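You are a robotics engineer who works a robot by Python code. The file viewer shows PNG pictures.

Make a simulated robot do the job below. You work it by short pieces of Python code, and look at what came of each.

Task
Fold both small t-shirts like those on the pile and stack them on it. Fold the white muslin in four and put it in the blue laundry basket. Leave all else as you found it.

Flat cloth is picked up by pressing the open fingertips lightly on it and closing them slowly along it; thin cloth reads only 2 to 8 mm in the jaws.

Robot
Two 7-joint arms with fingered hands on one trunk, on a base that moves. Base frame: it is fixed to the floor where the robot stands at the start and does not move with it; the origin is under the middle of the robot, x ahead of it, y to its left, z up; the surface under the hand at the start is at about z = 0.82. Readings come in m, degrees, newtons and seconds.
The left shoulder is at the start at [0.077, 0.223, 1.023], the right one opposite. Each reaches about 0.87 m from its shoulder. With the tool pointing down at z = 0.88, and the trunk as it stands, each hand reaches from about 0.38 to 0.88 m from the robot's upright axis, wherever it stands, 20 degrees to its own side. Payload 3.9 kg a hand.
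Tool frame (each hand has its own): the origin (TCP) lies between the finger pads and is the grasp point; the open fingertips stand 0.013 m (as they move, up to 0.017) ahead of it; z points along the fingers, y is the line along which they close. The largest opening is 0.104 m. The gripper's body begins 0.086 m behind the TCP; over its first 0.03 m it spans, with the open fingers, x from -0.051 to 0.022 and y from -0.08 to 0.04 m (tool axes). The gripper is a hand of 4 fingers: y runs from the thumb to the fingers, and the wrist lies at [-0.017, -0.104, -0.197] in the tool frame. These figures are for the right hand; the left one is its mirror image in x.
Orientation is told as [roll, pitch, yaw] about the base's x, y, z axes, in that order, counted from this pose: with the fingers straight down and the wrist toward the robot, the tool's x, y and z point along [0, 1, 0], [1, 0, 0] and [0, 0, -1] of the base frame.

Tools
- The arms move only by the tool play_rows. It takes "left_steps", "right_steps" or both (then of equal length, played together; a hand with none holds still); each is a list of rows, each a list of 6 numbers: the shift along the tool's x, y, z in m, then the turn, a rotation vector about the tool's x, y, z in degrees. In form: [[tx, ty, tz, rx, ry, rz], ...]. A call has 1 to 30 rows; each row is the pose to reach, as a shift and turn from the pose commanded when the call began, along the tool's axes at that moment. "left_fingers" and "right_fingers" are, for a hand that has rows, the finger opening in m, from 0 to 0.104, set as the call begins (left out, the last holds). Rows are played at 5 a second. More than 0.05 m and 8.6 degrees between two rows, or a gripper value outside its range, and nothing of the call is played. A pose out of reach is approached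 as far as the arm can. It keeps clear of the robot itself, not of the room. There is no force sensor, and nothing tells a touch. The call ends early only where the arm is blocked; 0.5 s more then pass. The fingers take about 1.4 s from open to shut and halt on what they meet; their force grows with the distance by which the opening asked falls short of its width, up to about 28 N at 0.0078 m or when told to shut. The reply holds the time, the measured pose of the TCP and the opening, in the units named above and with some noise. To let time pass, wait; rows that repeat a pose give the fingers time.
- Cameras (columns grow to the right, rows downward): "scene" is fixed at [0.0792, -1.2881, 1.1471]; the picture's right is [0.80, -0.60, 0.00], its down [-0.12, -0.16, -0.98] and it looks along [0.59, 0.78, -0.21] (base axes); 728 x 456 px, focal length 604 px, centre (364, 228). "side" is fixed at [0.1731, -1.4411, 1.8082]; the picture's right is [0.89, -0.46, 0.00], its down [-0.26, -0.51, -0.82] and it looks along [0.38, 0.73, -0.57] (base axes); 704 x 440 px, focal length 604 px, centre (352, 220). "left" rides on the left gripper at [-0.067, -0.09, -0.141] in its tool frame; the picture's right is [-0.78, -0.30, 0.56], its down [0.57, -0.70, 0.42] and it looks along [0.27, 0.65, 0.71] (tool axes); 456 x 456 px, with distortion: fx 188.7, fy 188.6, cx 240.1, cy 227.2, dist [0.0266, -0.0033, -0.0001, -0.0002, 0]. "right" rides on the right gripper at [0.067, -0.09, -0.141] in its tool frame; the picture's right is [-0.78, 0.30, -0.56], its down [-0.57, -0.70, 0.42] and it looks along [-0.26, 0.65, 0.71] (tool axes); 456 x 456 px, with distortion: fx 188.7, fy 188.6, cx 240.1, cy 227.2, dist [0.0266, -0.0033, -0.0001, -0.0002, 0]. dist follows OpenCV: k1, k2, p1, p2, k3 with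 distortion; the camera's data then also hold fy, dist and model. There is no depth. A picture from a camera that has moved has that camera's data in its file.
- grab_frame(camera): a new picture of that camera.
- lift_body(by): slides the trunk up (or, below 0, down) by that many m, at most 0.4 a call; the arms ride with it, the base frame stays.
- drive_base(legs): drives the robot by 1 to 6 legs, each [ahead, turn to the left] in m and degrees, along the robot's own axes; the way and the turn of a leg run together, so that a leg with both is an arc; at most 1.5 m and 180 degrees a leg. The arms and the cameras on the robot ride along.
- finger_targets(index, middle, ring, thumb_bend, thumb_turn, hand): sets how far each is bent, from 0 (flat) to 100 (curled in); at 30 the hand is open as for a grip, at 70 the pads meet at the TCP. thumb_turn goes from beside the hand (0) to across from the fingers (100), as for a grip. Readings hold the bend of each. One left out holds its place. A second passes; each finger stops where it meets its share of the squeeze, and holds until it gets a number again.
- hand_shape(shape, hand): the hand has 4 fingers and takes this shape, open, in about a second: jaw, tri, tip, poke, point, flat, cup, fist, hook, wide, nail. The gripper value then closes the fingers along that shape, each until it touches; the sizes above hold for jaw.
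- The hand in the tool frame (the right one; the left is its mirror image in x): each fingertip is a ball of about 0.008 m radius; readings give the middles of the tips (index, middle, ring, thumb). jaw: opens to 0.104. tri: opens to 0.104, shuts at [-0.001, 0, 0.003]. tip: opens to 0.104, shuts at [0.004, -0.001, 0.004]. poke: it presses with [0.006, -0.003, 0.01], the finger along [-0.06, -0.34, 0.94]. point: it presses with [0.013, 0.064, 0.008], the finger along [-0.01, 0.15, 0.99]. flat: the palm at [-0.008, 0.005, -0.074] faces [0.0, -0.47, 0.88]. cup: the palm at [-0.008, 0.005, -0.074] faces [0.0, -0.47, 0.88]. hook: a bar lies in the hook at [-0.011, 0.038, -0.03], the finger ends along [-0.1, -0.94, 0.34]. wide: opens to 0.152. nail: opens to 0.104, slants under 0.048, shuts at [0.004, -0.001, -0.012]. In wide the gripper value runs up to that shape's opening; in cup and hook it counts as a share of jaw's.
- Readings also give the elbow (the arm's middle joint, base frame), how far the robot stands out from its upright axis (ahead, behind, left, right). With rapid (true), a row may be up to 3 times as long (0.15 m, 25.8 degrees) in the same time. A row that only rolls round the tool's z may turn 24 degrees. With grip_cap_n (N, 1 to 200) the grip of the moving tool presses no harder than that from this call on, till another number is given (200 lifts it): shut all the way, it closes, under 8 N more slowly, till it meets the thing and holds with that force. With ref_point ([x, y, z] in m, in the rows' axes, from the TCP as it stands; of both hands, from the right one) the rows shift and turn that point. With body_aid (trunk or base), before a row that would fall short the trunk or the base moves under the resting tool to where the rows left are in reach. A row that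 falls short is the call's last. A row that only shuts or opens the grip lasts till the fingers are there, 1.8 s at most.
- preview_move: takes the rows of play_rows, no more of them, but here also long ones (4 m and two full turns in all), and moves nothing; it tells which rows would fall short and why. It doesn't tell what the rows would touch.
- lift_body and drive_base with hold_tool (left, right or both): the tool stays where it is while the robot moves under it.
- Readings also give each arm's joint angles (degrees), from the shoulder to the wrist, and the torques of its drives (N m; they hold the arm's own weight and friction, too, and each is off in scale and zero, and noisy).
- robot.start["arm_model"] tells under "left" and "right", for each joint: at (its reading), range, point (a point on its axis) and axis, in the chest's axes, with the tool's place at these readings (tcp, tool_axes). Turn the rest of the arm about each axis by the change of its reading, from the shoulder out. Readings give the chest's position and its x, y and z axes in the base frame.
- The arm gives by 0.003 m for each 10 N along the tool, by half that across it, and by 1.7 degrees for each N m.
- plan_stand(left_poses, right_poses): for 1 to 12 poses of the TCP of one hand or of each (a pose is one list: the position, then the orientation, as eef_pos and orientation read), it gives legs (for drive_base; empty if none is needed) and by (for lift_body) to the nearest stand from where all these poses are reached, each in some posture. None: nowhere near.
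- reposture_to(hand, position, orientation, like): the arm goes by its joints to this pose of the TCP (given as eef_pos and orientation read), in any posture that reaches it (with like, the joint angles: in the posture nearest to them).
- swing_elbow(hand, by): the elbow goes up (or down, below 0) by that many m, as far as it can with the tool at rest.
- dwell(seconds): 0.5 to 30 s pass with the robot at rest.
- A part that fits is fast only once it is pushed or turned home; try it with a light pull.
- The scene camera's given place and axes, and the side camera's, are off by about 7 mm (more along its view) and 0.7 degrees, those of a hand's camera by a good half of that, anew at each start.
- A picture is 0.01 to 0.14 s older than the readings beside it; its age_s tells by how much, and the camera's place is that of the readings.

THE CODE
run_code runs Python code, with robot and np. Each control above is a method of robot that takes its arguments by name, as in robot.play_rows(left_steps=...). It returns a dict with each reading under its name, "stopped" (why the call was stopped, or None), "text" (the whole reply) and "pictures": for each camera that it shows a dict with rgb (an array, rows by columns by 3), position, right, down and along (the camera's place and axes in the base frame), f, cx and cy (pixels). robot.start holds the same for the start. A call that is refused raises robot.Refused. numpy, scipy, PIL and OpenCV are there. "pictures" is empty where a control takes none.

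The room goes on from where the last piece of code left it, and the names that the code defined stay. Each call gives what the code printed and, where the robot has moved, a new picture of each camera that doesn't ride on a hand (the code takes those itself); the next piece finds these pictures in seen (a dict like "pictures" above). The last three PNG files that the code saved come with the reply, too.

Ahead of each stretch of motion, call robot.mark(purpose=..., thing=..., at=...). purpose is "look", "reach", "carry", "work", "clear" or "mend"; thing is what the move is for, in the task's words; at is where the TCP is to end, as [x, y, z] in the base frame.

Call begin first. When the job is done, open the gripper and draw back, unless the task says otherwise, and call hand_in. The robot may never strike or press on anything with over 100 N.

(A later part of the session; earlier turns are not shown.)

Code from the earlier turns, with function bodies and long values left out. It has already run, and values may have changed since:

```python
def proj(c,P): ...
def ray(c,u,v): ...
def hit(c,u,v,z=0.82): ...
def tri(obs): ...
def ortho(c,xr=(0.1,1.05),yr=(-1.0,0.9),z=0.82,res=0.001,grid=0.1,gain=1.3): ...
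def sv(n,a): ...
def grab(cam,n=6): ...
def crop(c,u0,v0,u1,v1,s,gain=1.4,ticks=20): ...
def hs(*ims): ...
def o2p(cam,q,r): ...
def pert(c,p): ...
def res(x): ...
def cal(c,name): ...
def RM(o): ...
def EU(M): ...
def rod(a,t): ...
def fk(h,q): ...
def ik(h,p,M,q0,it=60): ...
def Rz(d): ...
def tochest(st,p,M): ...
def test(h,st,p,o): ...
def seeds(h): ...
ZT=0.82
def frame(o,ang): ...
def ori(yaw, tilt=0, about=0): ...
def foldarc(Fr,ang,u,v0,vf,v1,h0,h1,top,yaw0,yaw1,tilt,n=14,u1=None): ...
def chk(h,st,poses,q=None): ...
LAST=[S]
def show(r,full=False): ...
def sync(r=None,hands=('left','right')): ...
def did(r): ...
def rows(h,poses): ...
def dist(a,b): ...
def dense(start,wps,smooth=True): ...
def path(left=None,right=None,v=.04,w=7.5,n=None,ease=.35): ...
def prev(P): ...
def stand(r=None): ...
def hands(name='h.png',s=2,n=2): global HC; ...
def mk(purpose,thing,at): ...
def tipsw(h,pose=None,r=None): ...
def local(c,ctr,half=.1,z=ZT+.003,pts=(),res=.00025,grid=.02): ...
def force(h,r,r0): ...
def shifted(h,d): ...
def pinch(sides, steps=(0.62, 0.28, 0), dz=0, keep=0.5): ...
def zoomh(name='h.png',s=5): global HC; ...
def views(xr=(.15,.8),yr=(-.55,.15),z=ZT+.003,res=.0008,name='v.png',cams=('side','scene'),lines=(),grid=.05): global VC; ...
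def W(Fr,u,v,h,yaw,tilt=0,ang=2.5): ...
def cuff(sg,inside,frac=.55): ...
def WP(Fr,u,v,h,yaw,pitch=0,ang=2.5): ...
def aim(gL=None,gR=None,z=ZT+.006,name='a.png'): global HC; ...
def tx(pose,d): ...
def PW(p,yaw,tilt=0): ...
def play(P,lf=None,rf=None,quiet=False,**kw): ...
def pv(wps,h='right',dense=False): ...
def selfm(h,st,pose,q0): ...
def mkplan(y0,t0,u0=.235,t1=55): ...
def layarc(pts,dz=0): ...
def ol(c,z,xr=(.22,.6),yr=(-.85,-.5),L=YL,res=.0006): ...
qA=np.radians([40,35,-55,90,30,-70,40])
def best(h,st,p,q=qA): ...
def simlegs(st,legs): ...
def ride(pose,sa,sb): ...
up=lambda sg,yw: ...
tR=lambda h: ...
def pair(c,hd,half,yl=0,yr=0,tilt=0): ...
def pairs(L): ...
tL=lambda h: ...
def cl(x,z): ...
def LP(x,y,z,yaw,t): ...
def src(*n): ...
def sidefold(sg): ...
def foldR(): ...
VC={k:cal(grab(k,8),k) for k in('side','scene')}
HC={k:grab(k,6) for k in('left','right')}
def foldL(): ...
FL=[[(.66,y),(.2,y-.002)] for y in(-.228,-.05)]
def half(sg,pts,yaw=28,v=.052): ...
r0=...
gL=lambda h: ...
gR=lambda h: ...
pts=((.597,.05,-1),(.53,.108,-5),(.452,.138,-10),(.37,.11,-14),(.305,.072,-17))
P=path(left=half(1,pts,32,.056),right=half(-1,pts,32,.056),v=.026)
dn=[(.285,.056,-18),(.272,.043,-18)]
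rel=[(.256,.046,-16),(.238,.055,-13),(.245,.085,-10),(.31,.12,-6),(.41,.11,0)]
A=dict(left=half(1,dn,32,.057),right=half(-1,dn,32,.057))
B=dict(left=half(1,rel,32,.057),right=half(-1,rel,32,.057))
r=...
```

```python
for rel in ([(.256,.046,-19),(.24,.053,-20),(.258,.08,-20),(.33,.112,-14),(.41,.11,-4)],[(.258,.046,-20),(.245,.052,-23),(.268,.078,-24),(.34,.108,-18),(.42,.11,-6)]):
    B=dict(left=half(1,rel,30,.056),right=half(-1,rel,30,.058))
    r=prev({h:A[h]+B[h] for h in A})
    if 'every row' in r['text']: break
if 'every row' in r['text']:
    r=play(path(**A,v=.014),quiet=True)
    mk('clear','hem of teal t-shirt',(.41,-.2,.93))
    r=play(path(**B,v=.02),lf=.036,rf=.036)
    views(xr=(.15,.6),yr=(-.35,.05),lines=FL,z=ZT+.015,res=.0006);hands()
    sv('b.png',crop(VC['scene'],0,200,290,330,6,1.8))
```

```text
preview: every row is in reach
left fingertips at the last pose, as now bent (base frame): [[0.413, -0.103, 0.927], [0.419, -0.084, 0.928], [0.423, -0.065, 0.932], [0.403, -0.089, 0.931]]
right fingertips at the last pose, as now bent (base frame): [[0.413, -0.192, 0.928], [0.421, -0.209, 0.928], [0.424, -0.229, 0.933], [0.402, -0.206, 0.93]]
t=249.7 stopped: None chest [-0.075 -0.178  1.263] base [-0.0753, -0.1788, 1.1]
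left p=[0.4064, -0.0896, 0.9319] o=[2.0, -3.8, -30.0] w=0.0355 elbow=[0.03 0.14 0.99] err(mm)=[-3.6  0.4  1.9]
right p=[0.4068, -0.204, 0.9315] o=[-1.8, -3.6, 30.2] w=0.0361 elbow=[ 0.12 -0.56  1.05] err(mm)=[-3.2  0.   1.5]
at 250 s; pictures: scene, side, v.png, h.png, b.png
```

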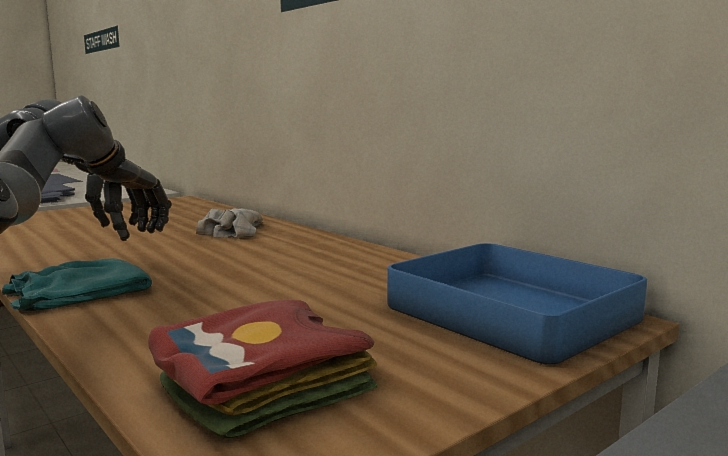

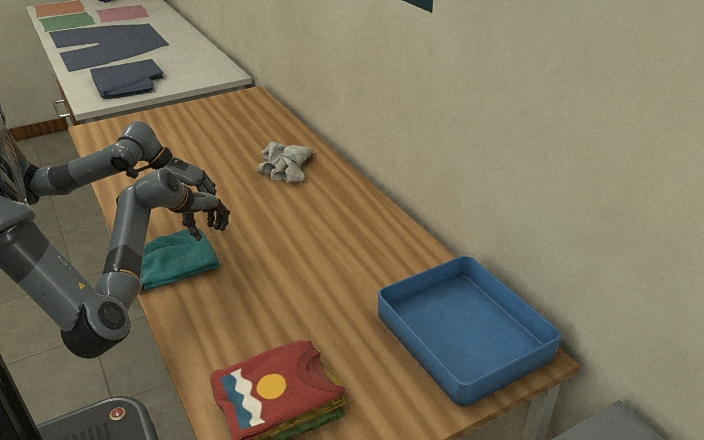

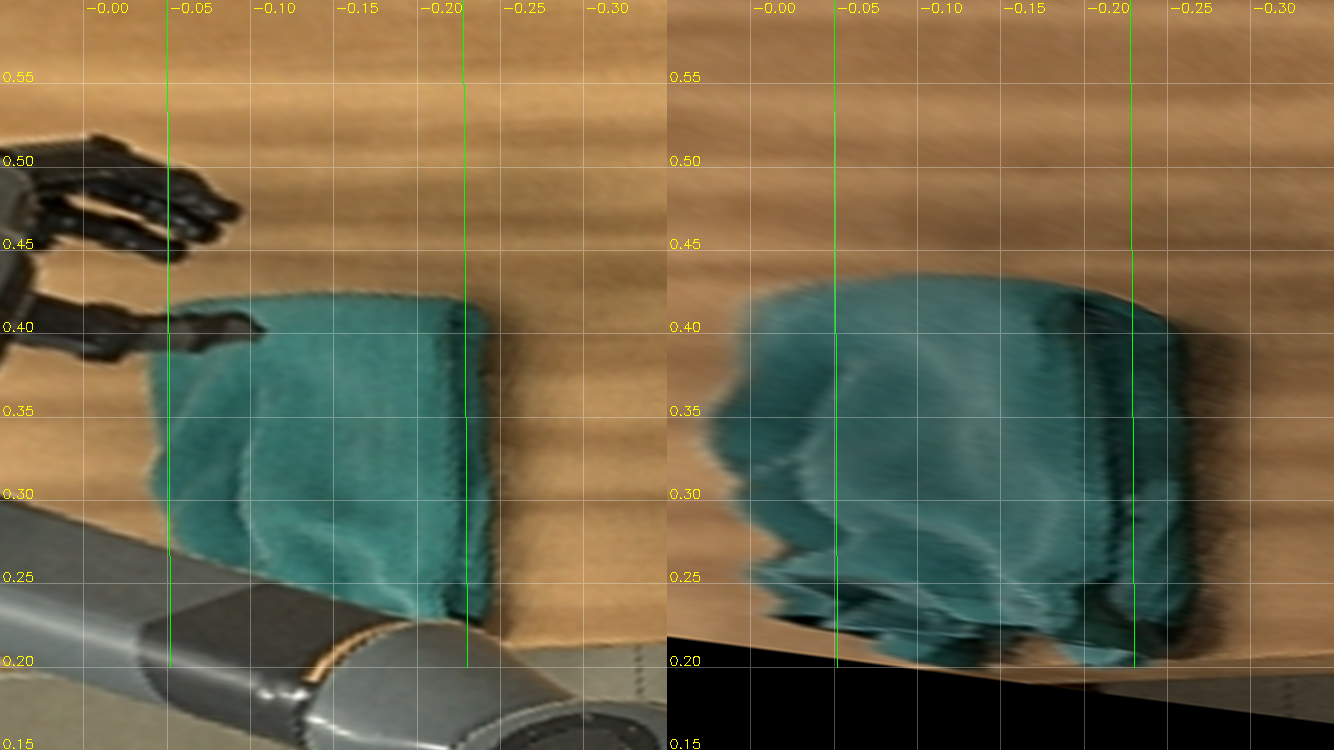

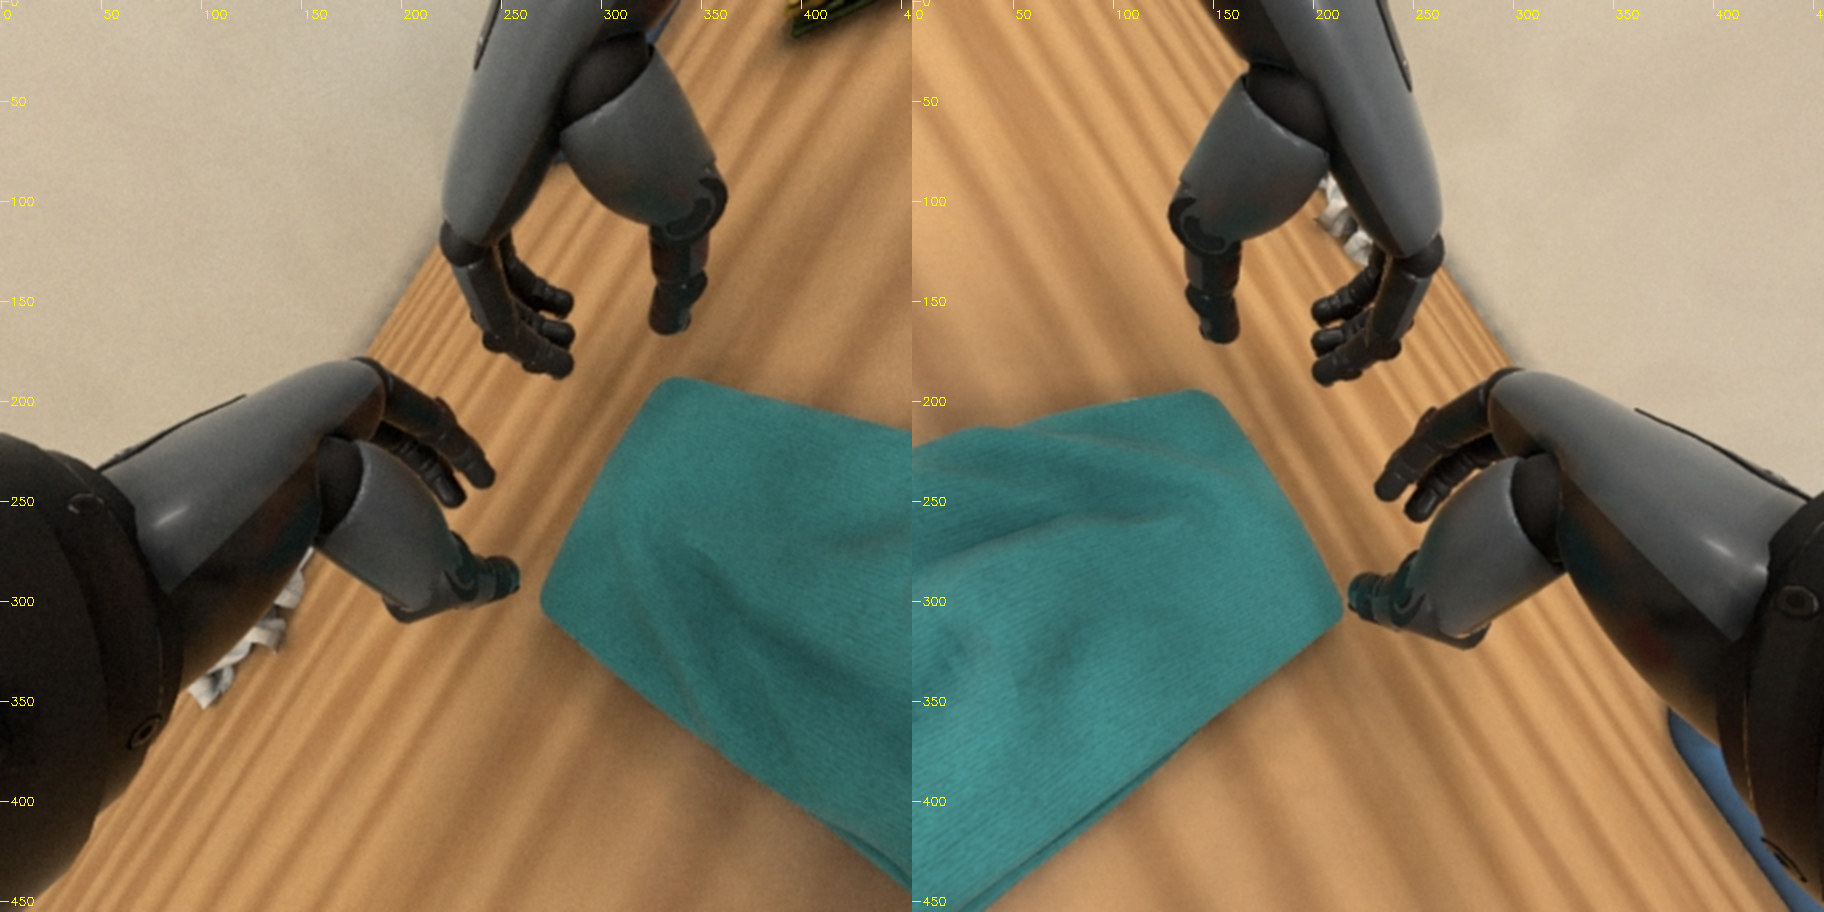

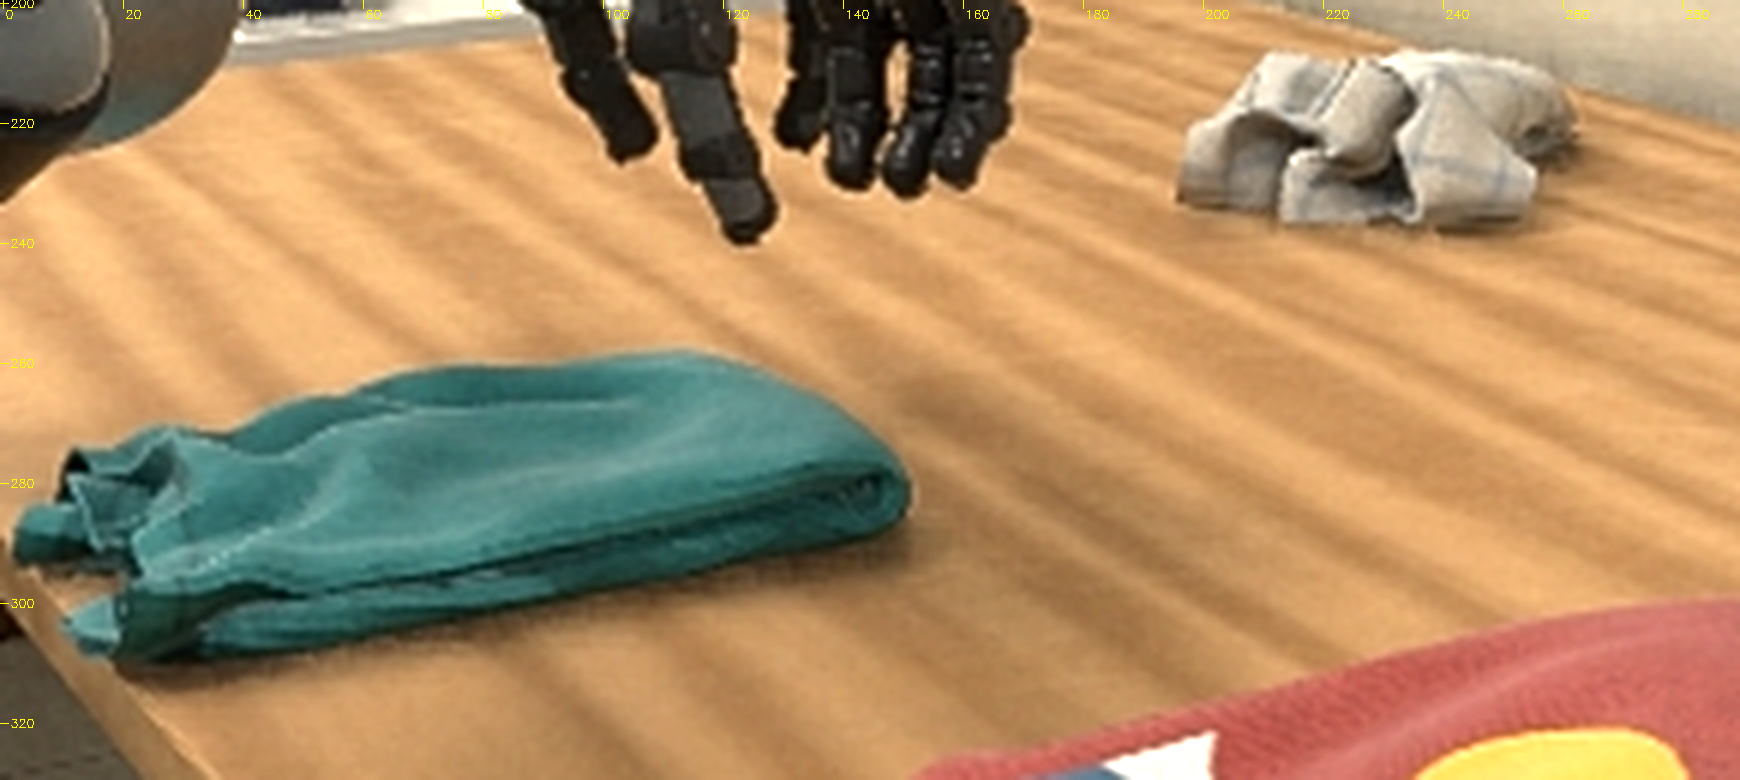

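```python
def laypl(pts,yw=25,hf=.055,y0=-.692,hd=2.7):
    return pairs([((x,y0+(x-.4)*np.tan(np.radians(hd)),z),hd,hf,-yw,yw,t) for x,z,t in pts])
lp=[(.52,1.125,-25),(.515,1.09,-28),(.43,1.06,-33),(.36,.995,-38),(.32,.925,-42),(.26,.94,-42)]
L=laypl(lp)
st0=stand();print(st0)
for legs in ([[0,-35]],[[0,-45]],[[.1,-35]],[[0,-45],[.15,0]],[[0,-60],[.15,20]],[[0,-70],[.25,35]],[[0,-75],[.3,0],[0,50]],[[0,-90],[.35,0],[0,75]],[[0,-90],[.5,0],[0,90]]):
    st=simlegs(st0,legs)
    print(legs,np.round(st,2),chk('left',st,L['left'],qA.copy()),'|',chk('right',st,L['right'],qA.copy()))
print(robot.plan_stand(left_poses=[list(p)+EU(M).tolist() for p,M in L['left']],right_poses=[list(p)+EU(M).tolist() for p,M in L['right']])['text'])
sv('a.png',hs(*[ol(HC[k],ZT+.02,(.28,.48),(-.27,-.03),[],.0003) for k in HC]))
```

```text
(-0.0751, -0.1776, np.float64(1.300780966434643), 1.263)
[[0, -35]] [ -0.08  -0.18 -33.7    1.26] bad0 mg2/j2@5 ez1.12 | bad0 mg44/j4@0 ez1.04
[[0, -45]] [ -0.08  -0.18 -43.7    1.26] bad0 mg11/j2@5 ez1.06 | bad6 mg1/j4@2 ez1.24
[[0.1, -35]] [ 2.00e-02 -2.10e-01 -3.37e+01  1.26e+00] bad1 mg1/j2@5 ez1.09 | bad0 mg38/j4@3 ez1.04
[[0, -45], [0.15, 0]] [ 3.00e-02 -2.80e-01 -4.37e+01  1.26e+00] bad0 mg5/j2@5 ez0.99 | bad0 mg27/j4@5 ez1.05
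[[0, -60], [0.15, 20]] [ 2.00e-02 -2.90e-01 -3.87e+01  1.26e+00] bad0 mg5/j2@5 ez0.99 | bad0 mg24/j4@5 ez1.06
[[0, -70], [0.25, 35]] [  0.08  -0.37 -33.7    1.26] bad0 mg10/j2@5 ez0.98 | bad0 mg4/j4@3 ez1.15
[[0, -75], [0.3, 0], [0, 50]] [ 1.00e-02 -4.70e-01 -2.37e+01  1.26e+00] bad0 mg13/j6@0 ez0.97 | bad0 mg4/j4@2 ez1.09
[[0, -90], [0.35, 0], [0, 75]] [ -0.07  -0.53 -13.7    1.26] bad0 mg17/j4@2 ez0.98 | bad0 mg9/j4@3 ez1.06
[[0, -90], [0.5, 0], [0, 90]] [-0.06 -0.68  1.3   1.26] bad0 mg8/j4@2 ez1.03 | bad0 mg4/j4@2 ez1.05
legs: [[0.0, -90.0], [0.45, 0.0], [0.0, 90.0]]
by: 0.0
at 250 s; pictures: scene, side, a.png
```

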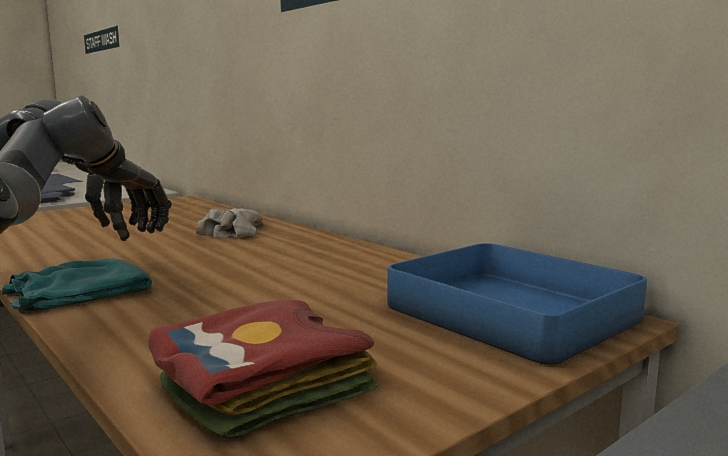

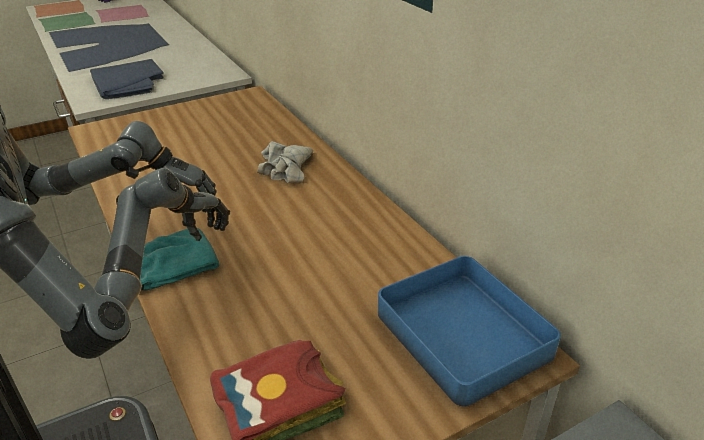

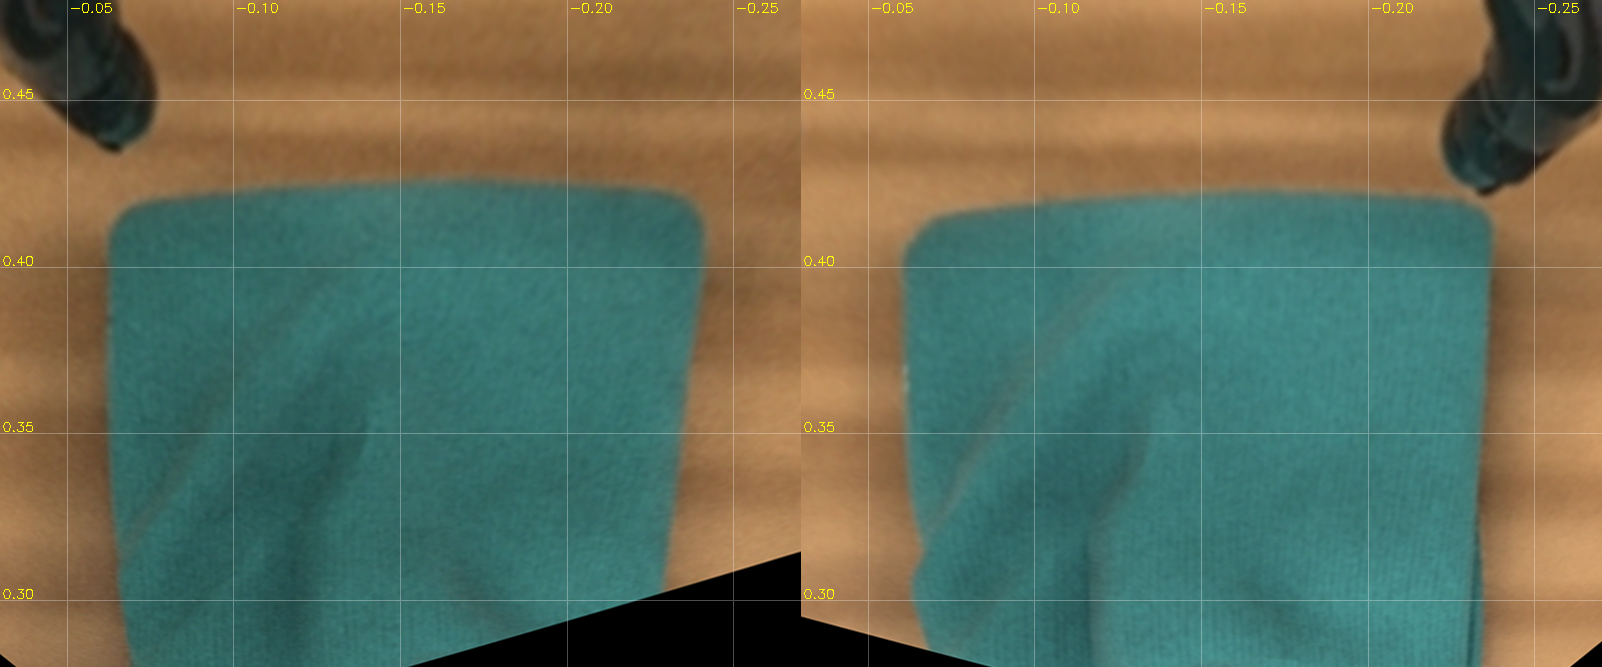

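```python
lift=pairs([((.45,-.149,.92),1,.055,-25,25,-5),((.47,-.149,1.02),1,.055,-25,25,-15),((.50,-.16,1.125),1,.055,-25,25,-25)])
for legs in ([[0,-38]],[[0,-42]],[[0,-46]],[[0,-45],[.08,0]],[[0,-60],[.15,15]],[[0,-80],[.25,0],[0,45]],[[0,-90],[.35,0],[0,70]]):
    st=simlegs(st0,legs)
    Wp={h:lift[h]+[ride(p,st,st0) for p in L[h]] for h in L}
    P=path(**Wp,v=.045,w=8.3);n=len(P['left']);k=-(-n//30)
    t=robot.preview_move(**{h+'_steps':rows(h,(x[::-1][::k])[::-1]) for h,x in P.items()})['text']
    print(legs,n,[l[:230] for l in t.split('\n') if 'fingertips' not in l])
```

```text
[[0, -38]] 29 ["left hand would fall short: row 29 (row 29: the arm would meet the robot's body; short by 0.008 m and 0.0 degrees; the last pose is in reach with the trunk moved by -0.2 m; with body_aid the robot looks for a place from which the "]
[[0, -42]] 29 ['every row is in reach']
[[0, -46]] 29 ['right hand would fall short: row 16, 17, 18 (row 16: the arm is stretched; short by 0.006 m and 2.0 degrees; another posture of the arm reaches the last pose; with body_aid the robot looks for a place from which the rows are in re']
[[0, -45], [0.08, 0]] 24 ['every row is in reach']
[[0, -60], [0.15, 15]] 24 ["left hand would fall short: row 24 (row 24: the arm would meet the robot's body; short by 0.019 m and 0.0 degrees; the last pose is in reach with the trunk moved by -0.3 m; with body_aid the robot looks for a place from which the "]
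[[0, -80], [0.25, 0], [0, 45]] 23 ['every row is in reach']
[[0, -90], [0.35, 0], [0, 70]] 21 ['every row is in reach']
at 250 s; pictures: scene, side
```

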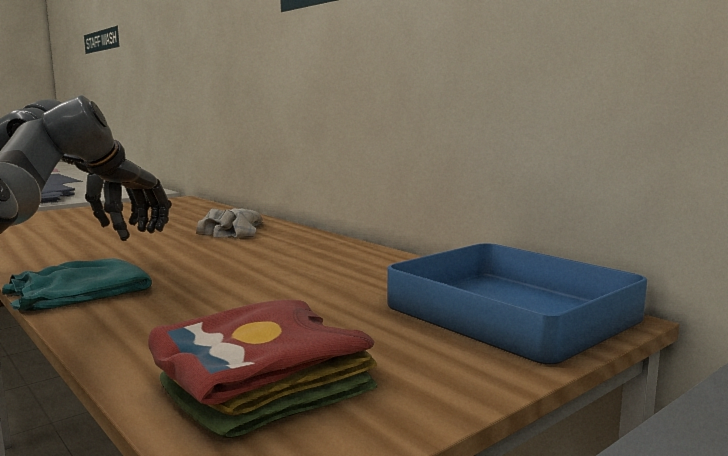

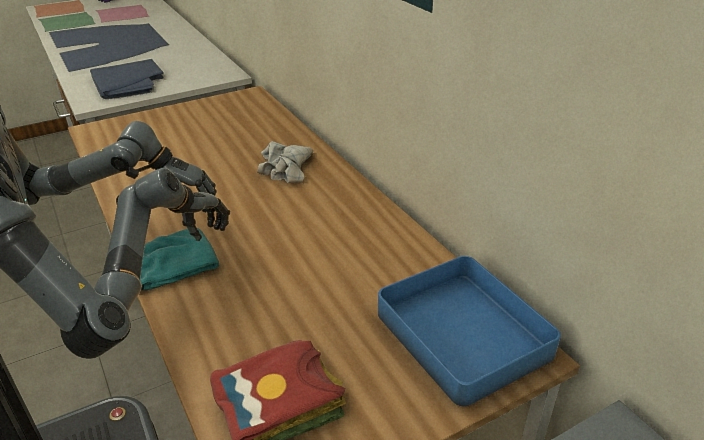

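```python
gL=lambda h:PW((.410,-.098,ZT+h),-25,8); gR=lambda h:PW((.412,-.203,ZT+h),26,8)
P=path(left=[gL(.05),gL(.03)],right=[gR(.05),gR(.03)],v=.025)
r=prev({h:P[h]+[g(.014)] for h,g in(('left',gL),('right',gR))})
if 'every row' in r['text']:
    mk('reach','folded teal t-shirt',gR(.015)[0])
    r0=LAST[0]
    r=play(path(left=[gL(.05),gL(.0145)],right=[gR(.05),gR(.0155)],v=.016),lf=.046,rf=.046);print([force(h,r,r0) for h in('left','right')])
    zoomh();sv('b.png',crop(grab('scene',2),0,200,200,330,7,1.8))
```

```text
preview: every row is in reach
left fingertips at the last pose, as now bent (base frame): [[0.426, -0.117, 0.828], [0.434, -0.098, 0.828], [0.444, -0.08, 0.832], [0.382, -0.086, 0.836]]
right fingertips at the last pose, as now bent (base frame): [[0.428, -0.184, 0.828], [0.437, -0.202, 0.828], [0.446, -0.221, 0.832], [0.385, -0.215, 0.836]]
t=251.6 stopped: None chest [-0.076 -0.178  1.263] base [-0.0753, -0.1788, 1.1]
left p=[0.4066, -0.0972, 0.8377] o=[0.0, 7.6, -25.0] w=0.0449 elbow=[0.04 0.12 0.99] err(mm)=[-3.4  0.8  3.2]
right p=[0.409, -0.2026, 0.8379] o=[-0.2, 7.8, 26.3] w=0.0442 elbow=[ 0.13 -0.53  1.04] err(mm)=[-3.   0.4  2.4]
[array([ 1.3, -0.3,  1.9]), array([ 1.6,  0.7, -0.5])]
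at 252 s; pictures: scene, side, h.png, b.png
```

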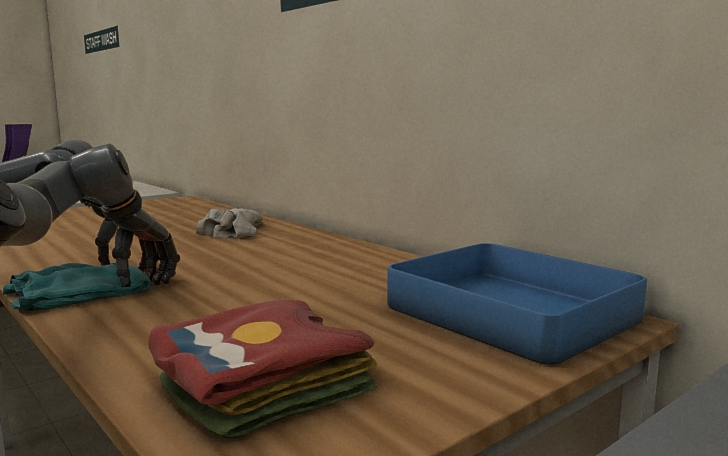

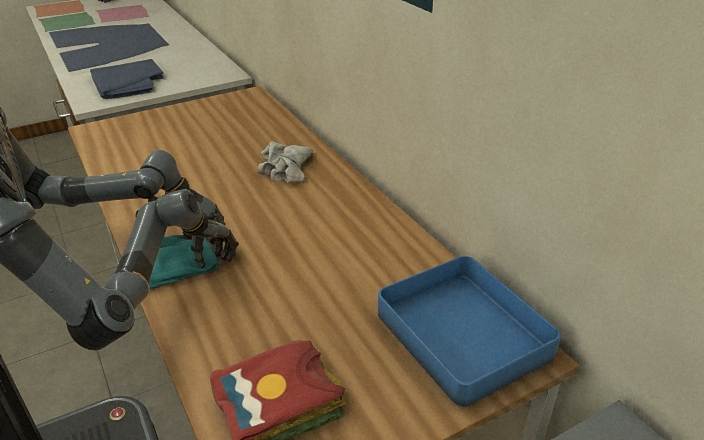

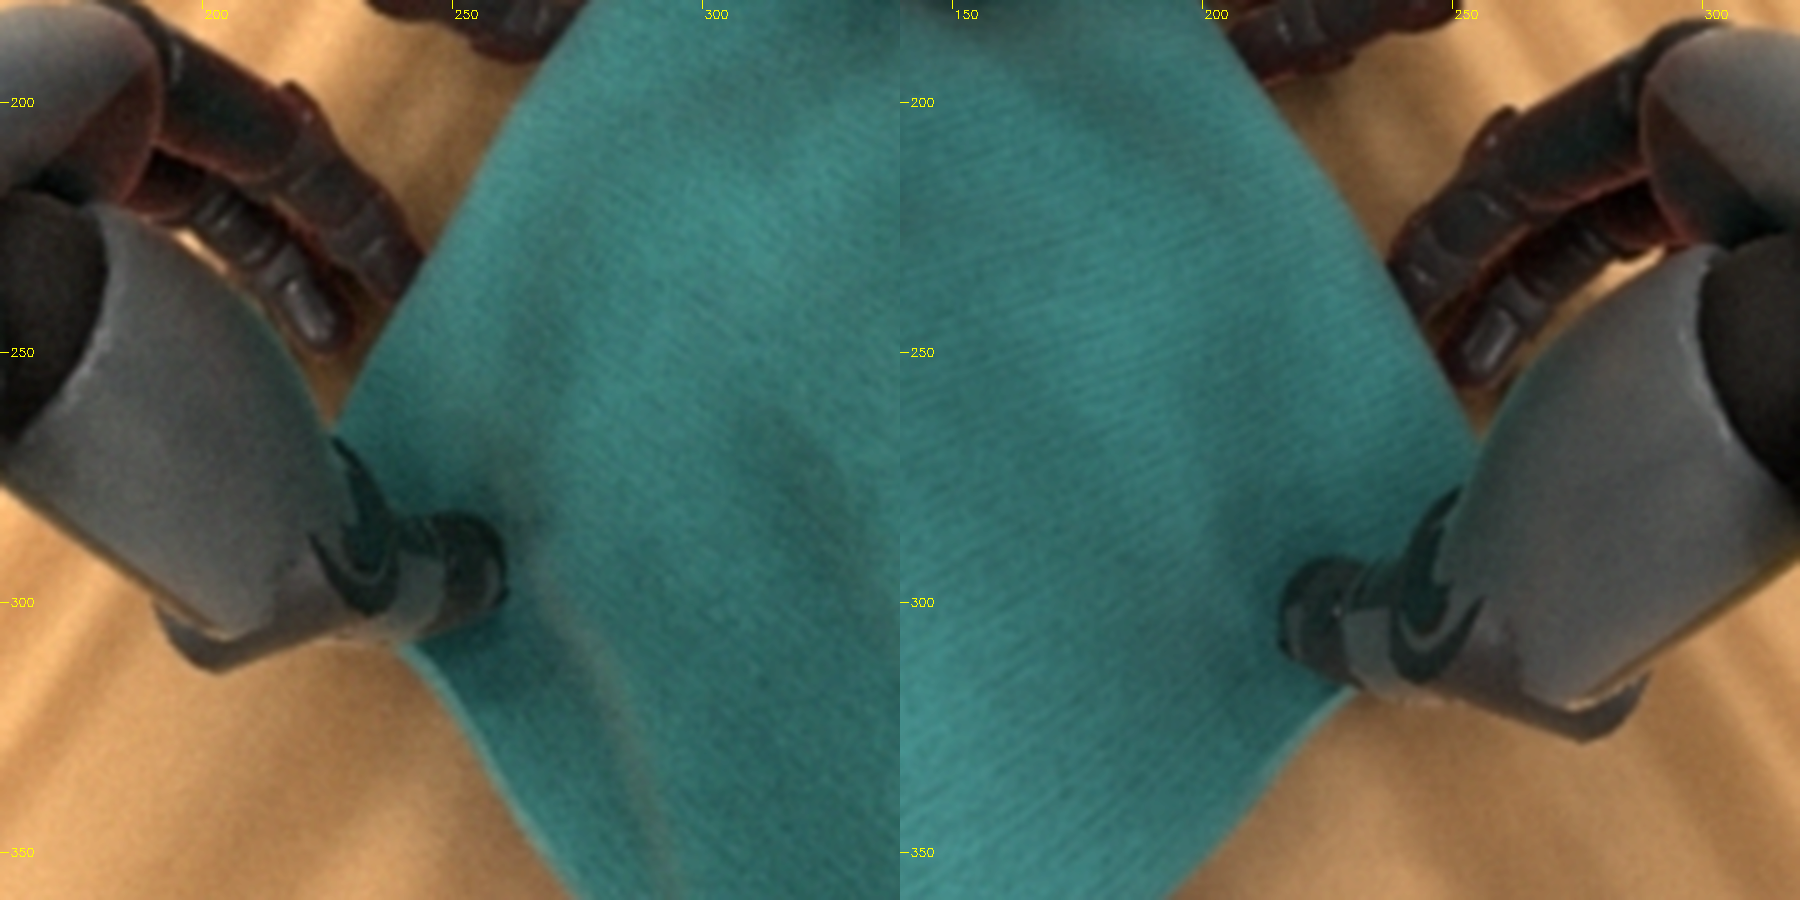

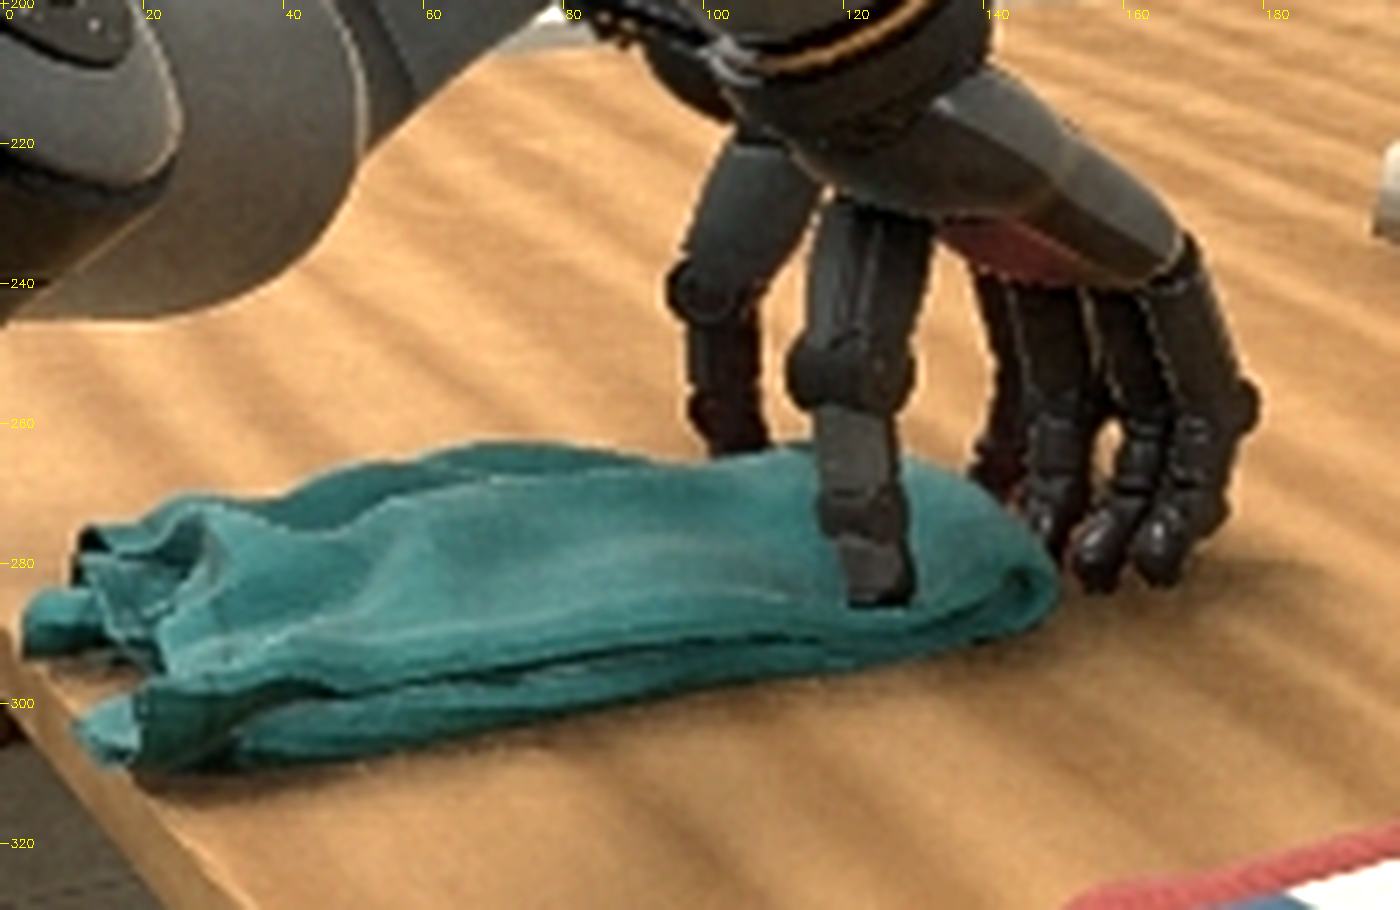

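```python
mk('work','pinch fold of teal t-shirt',gR(.014)[0])
r=pinch({'left':(.046,-1),'right':(.046,-1)},steps=(.62,.28,0),dz=-.003,keep=.3);show(r)
print([force(h,r,r0) for h in('left','right')]);zoomh()
sv('b.png',crop(grab('scene',2),0,200,200,330,7,1.8))
```

```text
t=254.5 stopped: None chest [-0.076 -0.178  1.263] base [-0.0753, -0.1788, 1.1]
left p=[0.3954, -0.0934, 0.8365] o=[0.0, 7.4, -25.0] w=0.0079 elbow=[0.03 0.12 0.99] err(mm)=[-2.2 -1.2  5. ]
right p=[0.3975, -0.2078, 0.8364] o=[-0.2, 7.5, 26.3] w=0.0082 elbow=[ 0.12 -0.53  1.04] err(mm)=[-2.2  1.2  3.9]
[array([ 2.9, -3.1,  7.3]), array([3.2, 3.5, 3.4])]
at 254 s; pictures: scene, side, h.png, b.png
```

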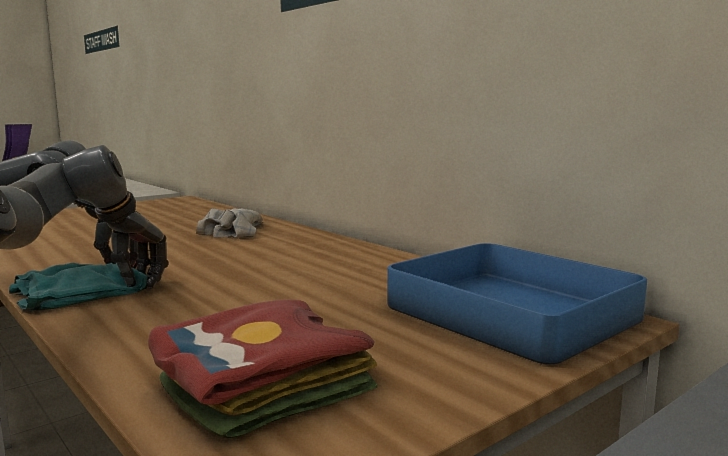

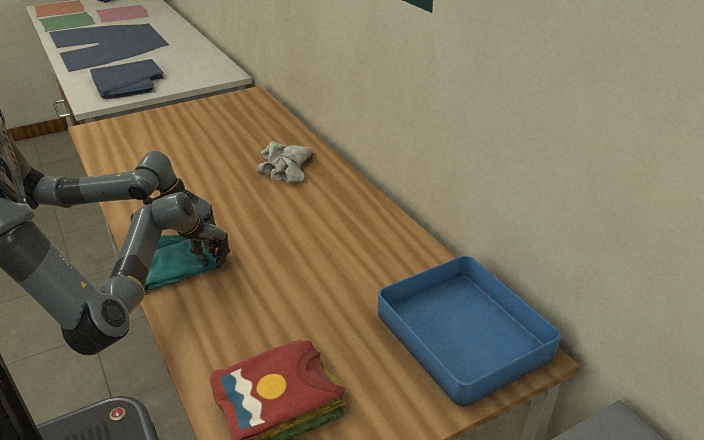

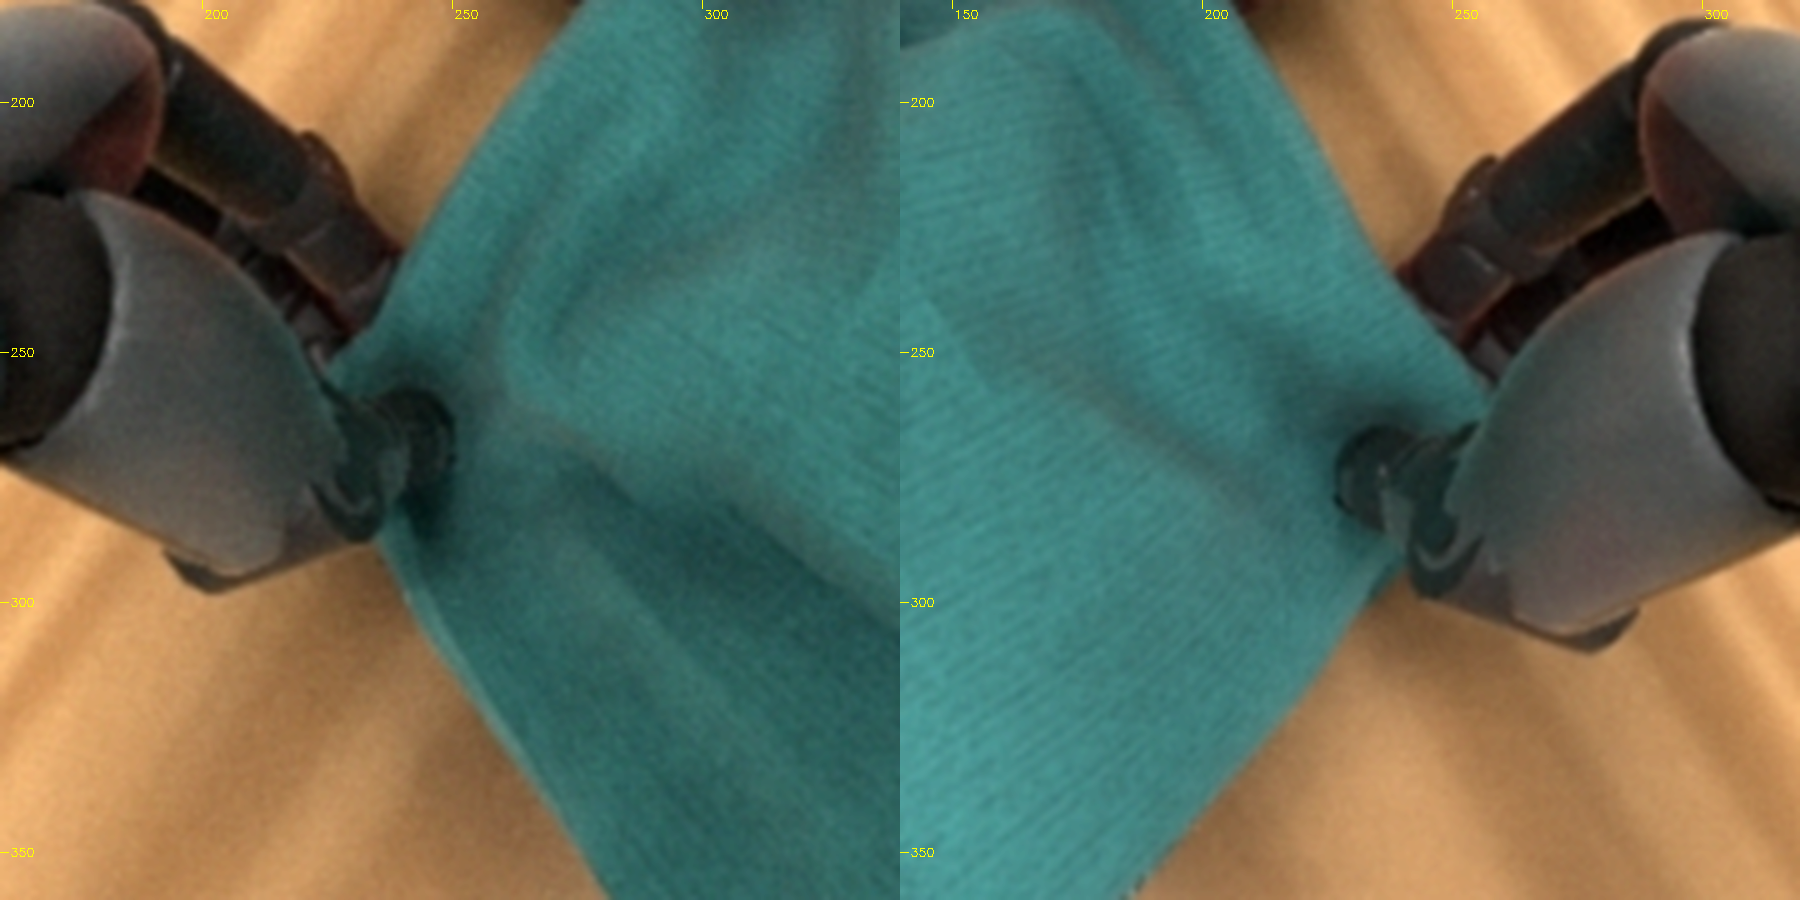

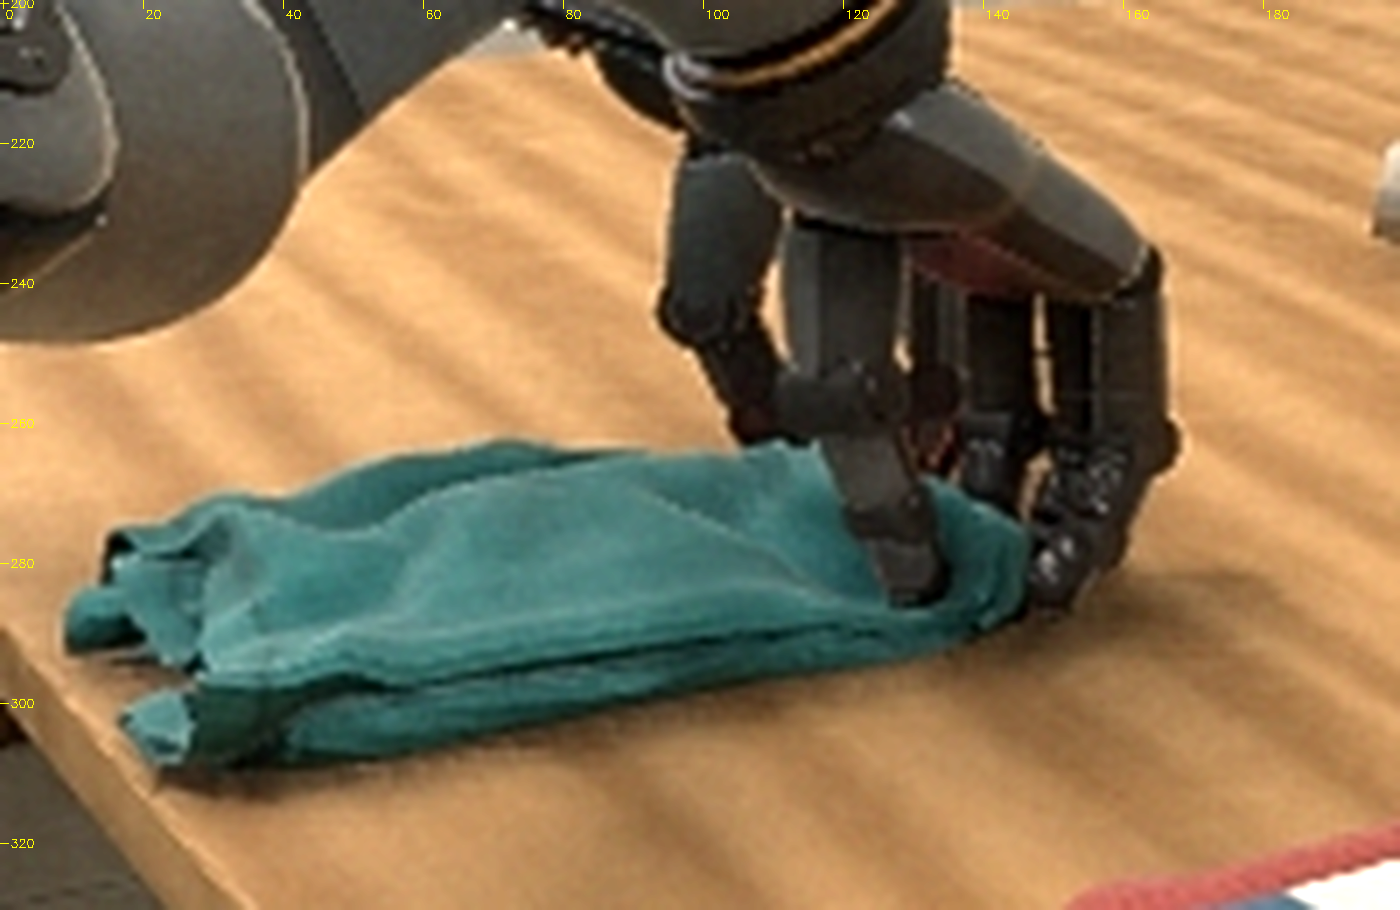

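```python
mk('carry','folded teal t-shirt',(.32,-.75,.925))
lift=pairs([((.43,-.15,.885),1,.056,-25,25,4),((.465,-.15,.97),1,.056,-25,25,-4),((.50,-.155,1.06),3,.056,-25,25,-12),((.525,-.16,1.13),8,.056,-25,25,-18)])
r=prev(lift)
if 'every row' in r['text']: r=play(path(**lift,v=.025))
sv('a.png',hs(crop(grab('scene',2),60,60,300,300,4,1.7),crop(grab('side',2),130,70,350,290,4)));hands()
```

```text
preview: every row is in reach
left fingertips at the last pose, as now bent (base frame): [[0.524, -0.115, 1.131], [0.528, -0.097, 1.133], [0.528, -0.077, 1.137], [0.507, -0.103, 1.13]]
right fingertips at the last pose, as now bent (base frame): [[0.537, -0.202, 1.131], [0.546, -0.218, 1.134], [0.551, -0.237, 1.137], [0.523, -0.219, 1.129]]
t=257.8 stopped: None chest [-0.075 -0.178  1.263] base [-0.0753, -0.1788, 1.1]
left p=[0.513, -0.1034, 1.1321] o=[7.7, -16.4, -18.2] w=0.0048 elbow=[0.18 0.09 1.04] err(mm)=[-4.2  1.1  2.1]
right p=[0.5282, -0.2155, 1.1319] o=[-7.9, -16.3, 34.0] w=0.0053 elbow=[ 0.22 -0.54  1.12] err(mm)=[-4.6 -0.   1.9]
at 259 s; pictures: scene, side, a.png, h.png
```

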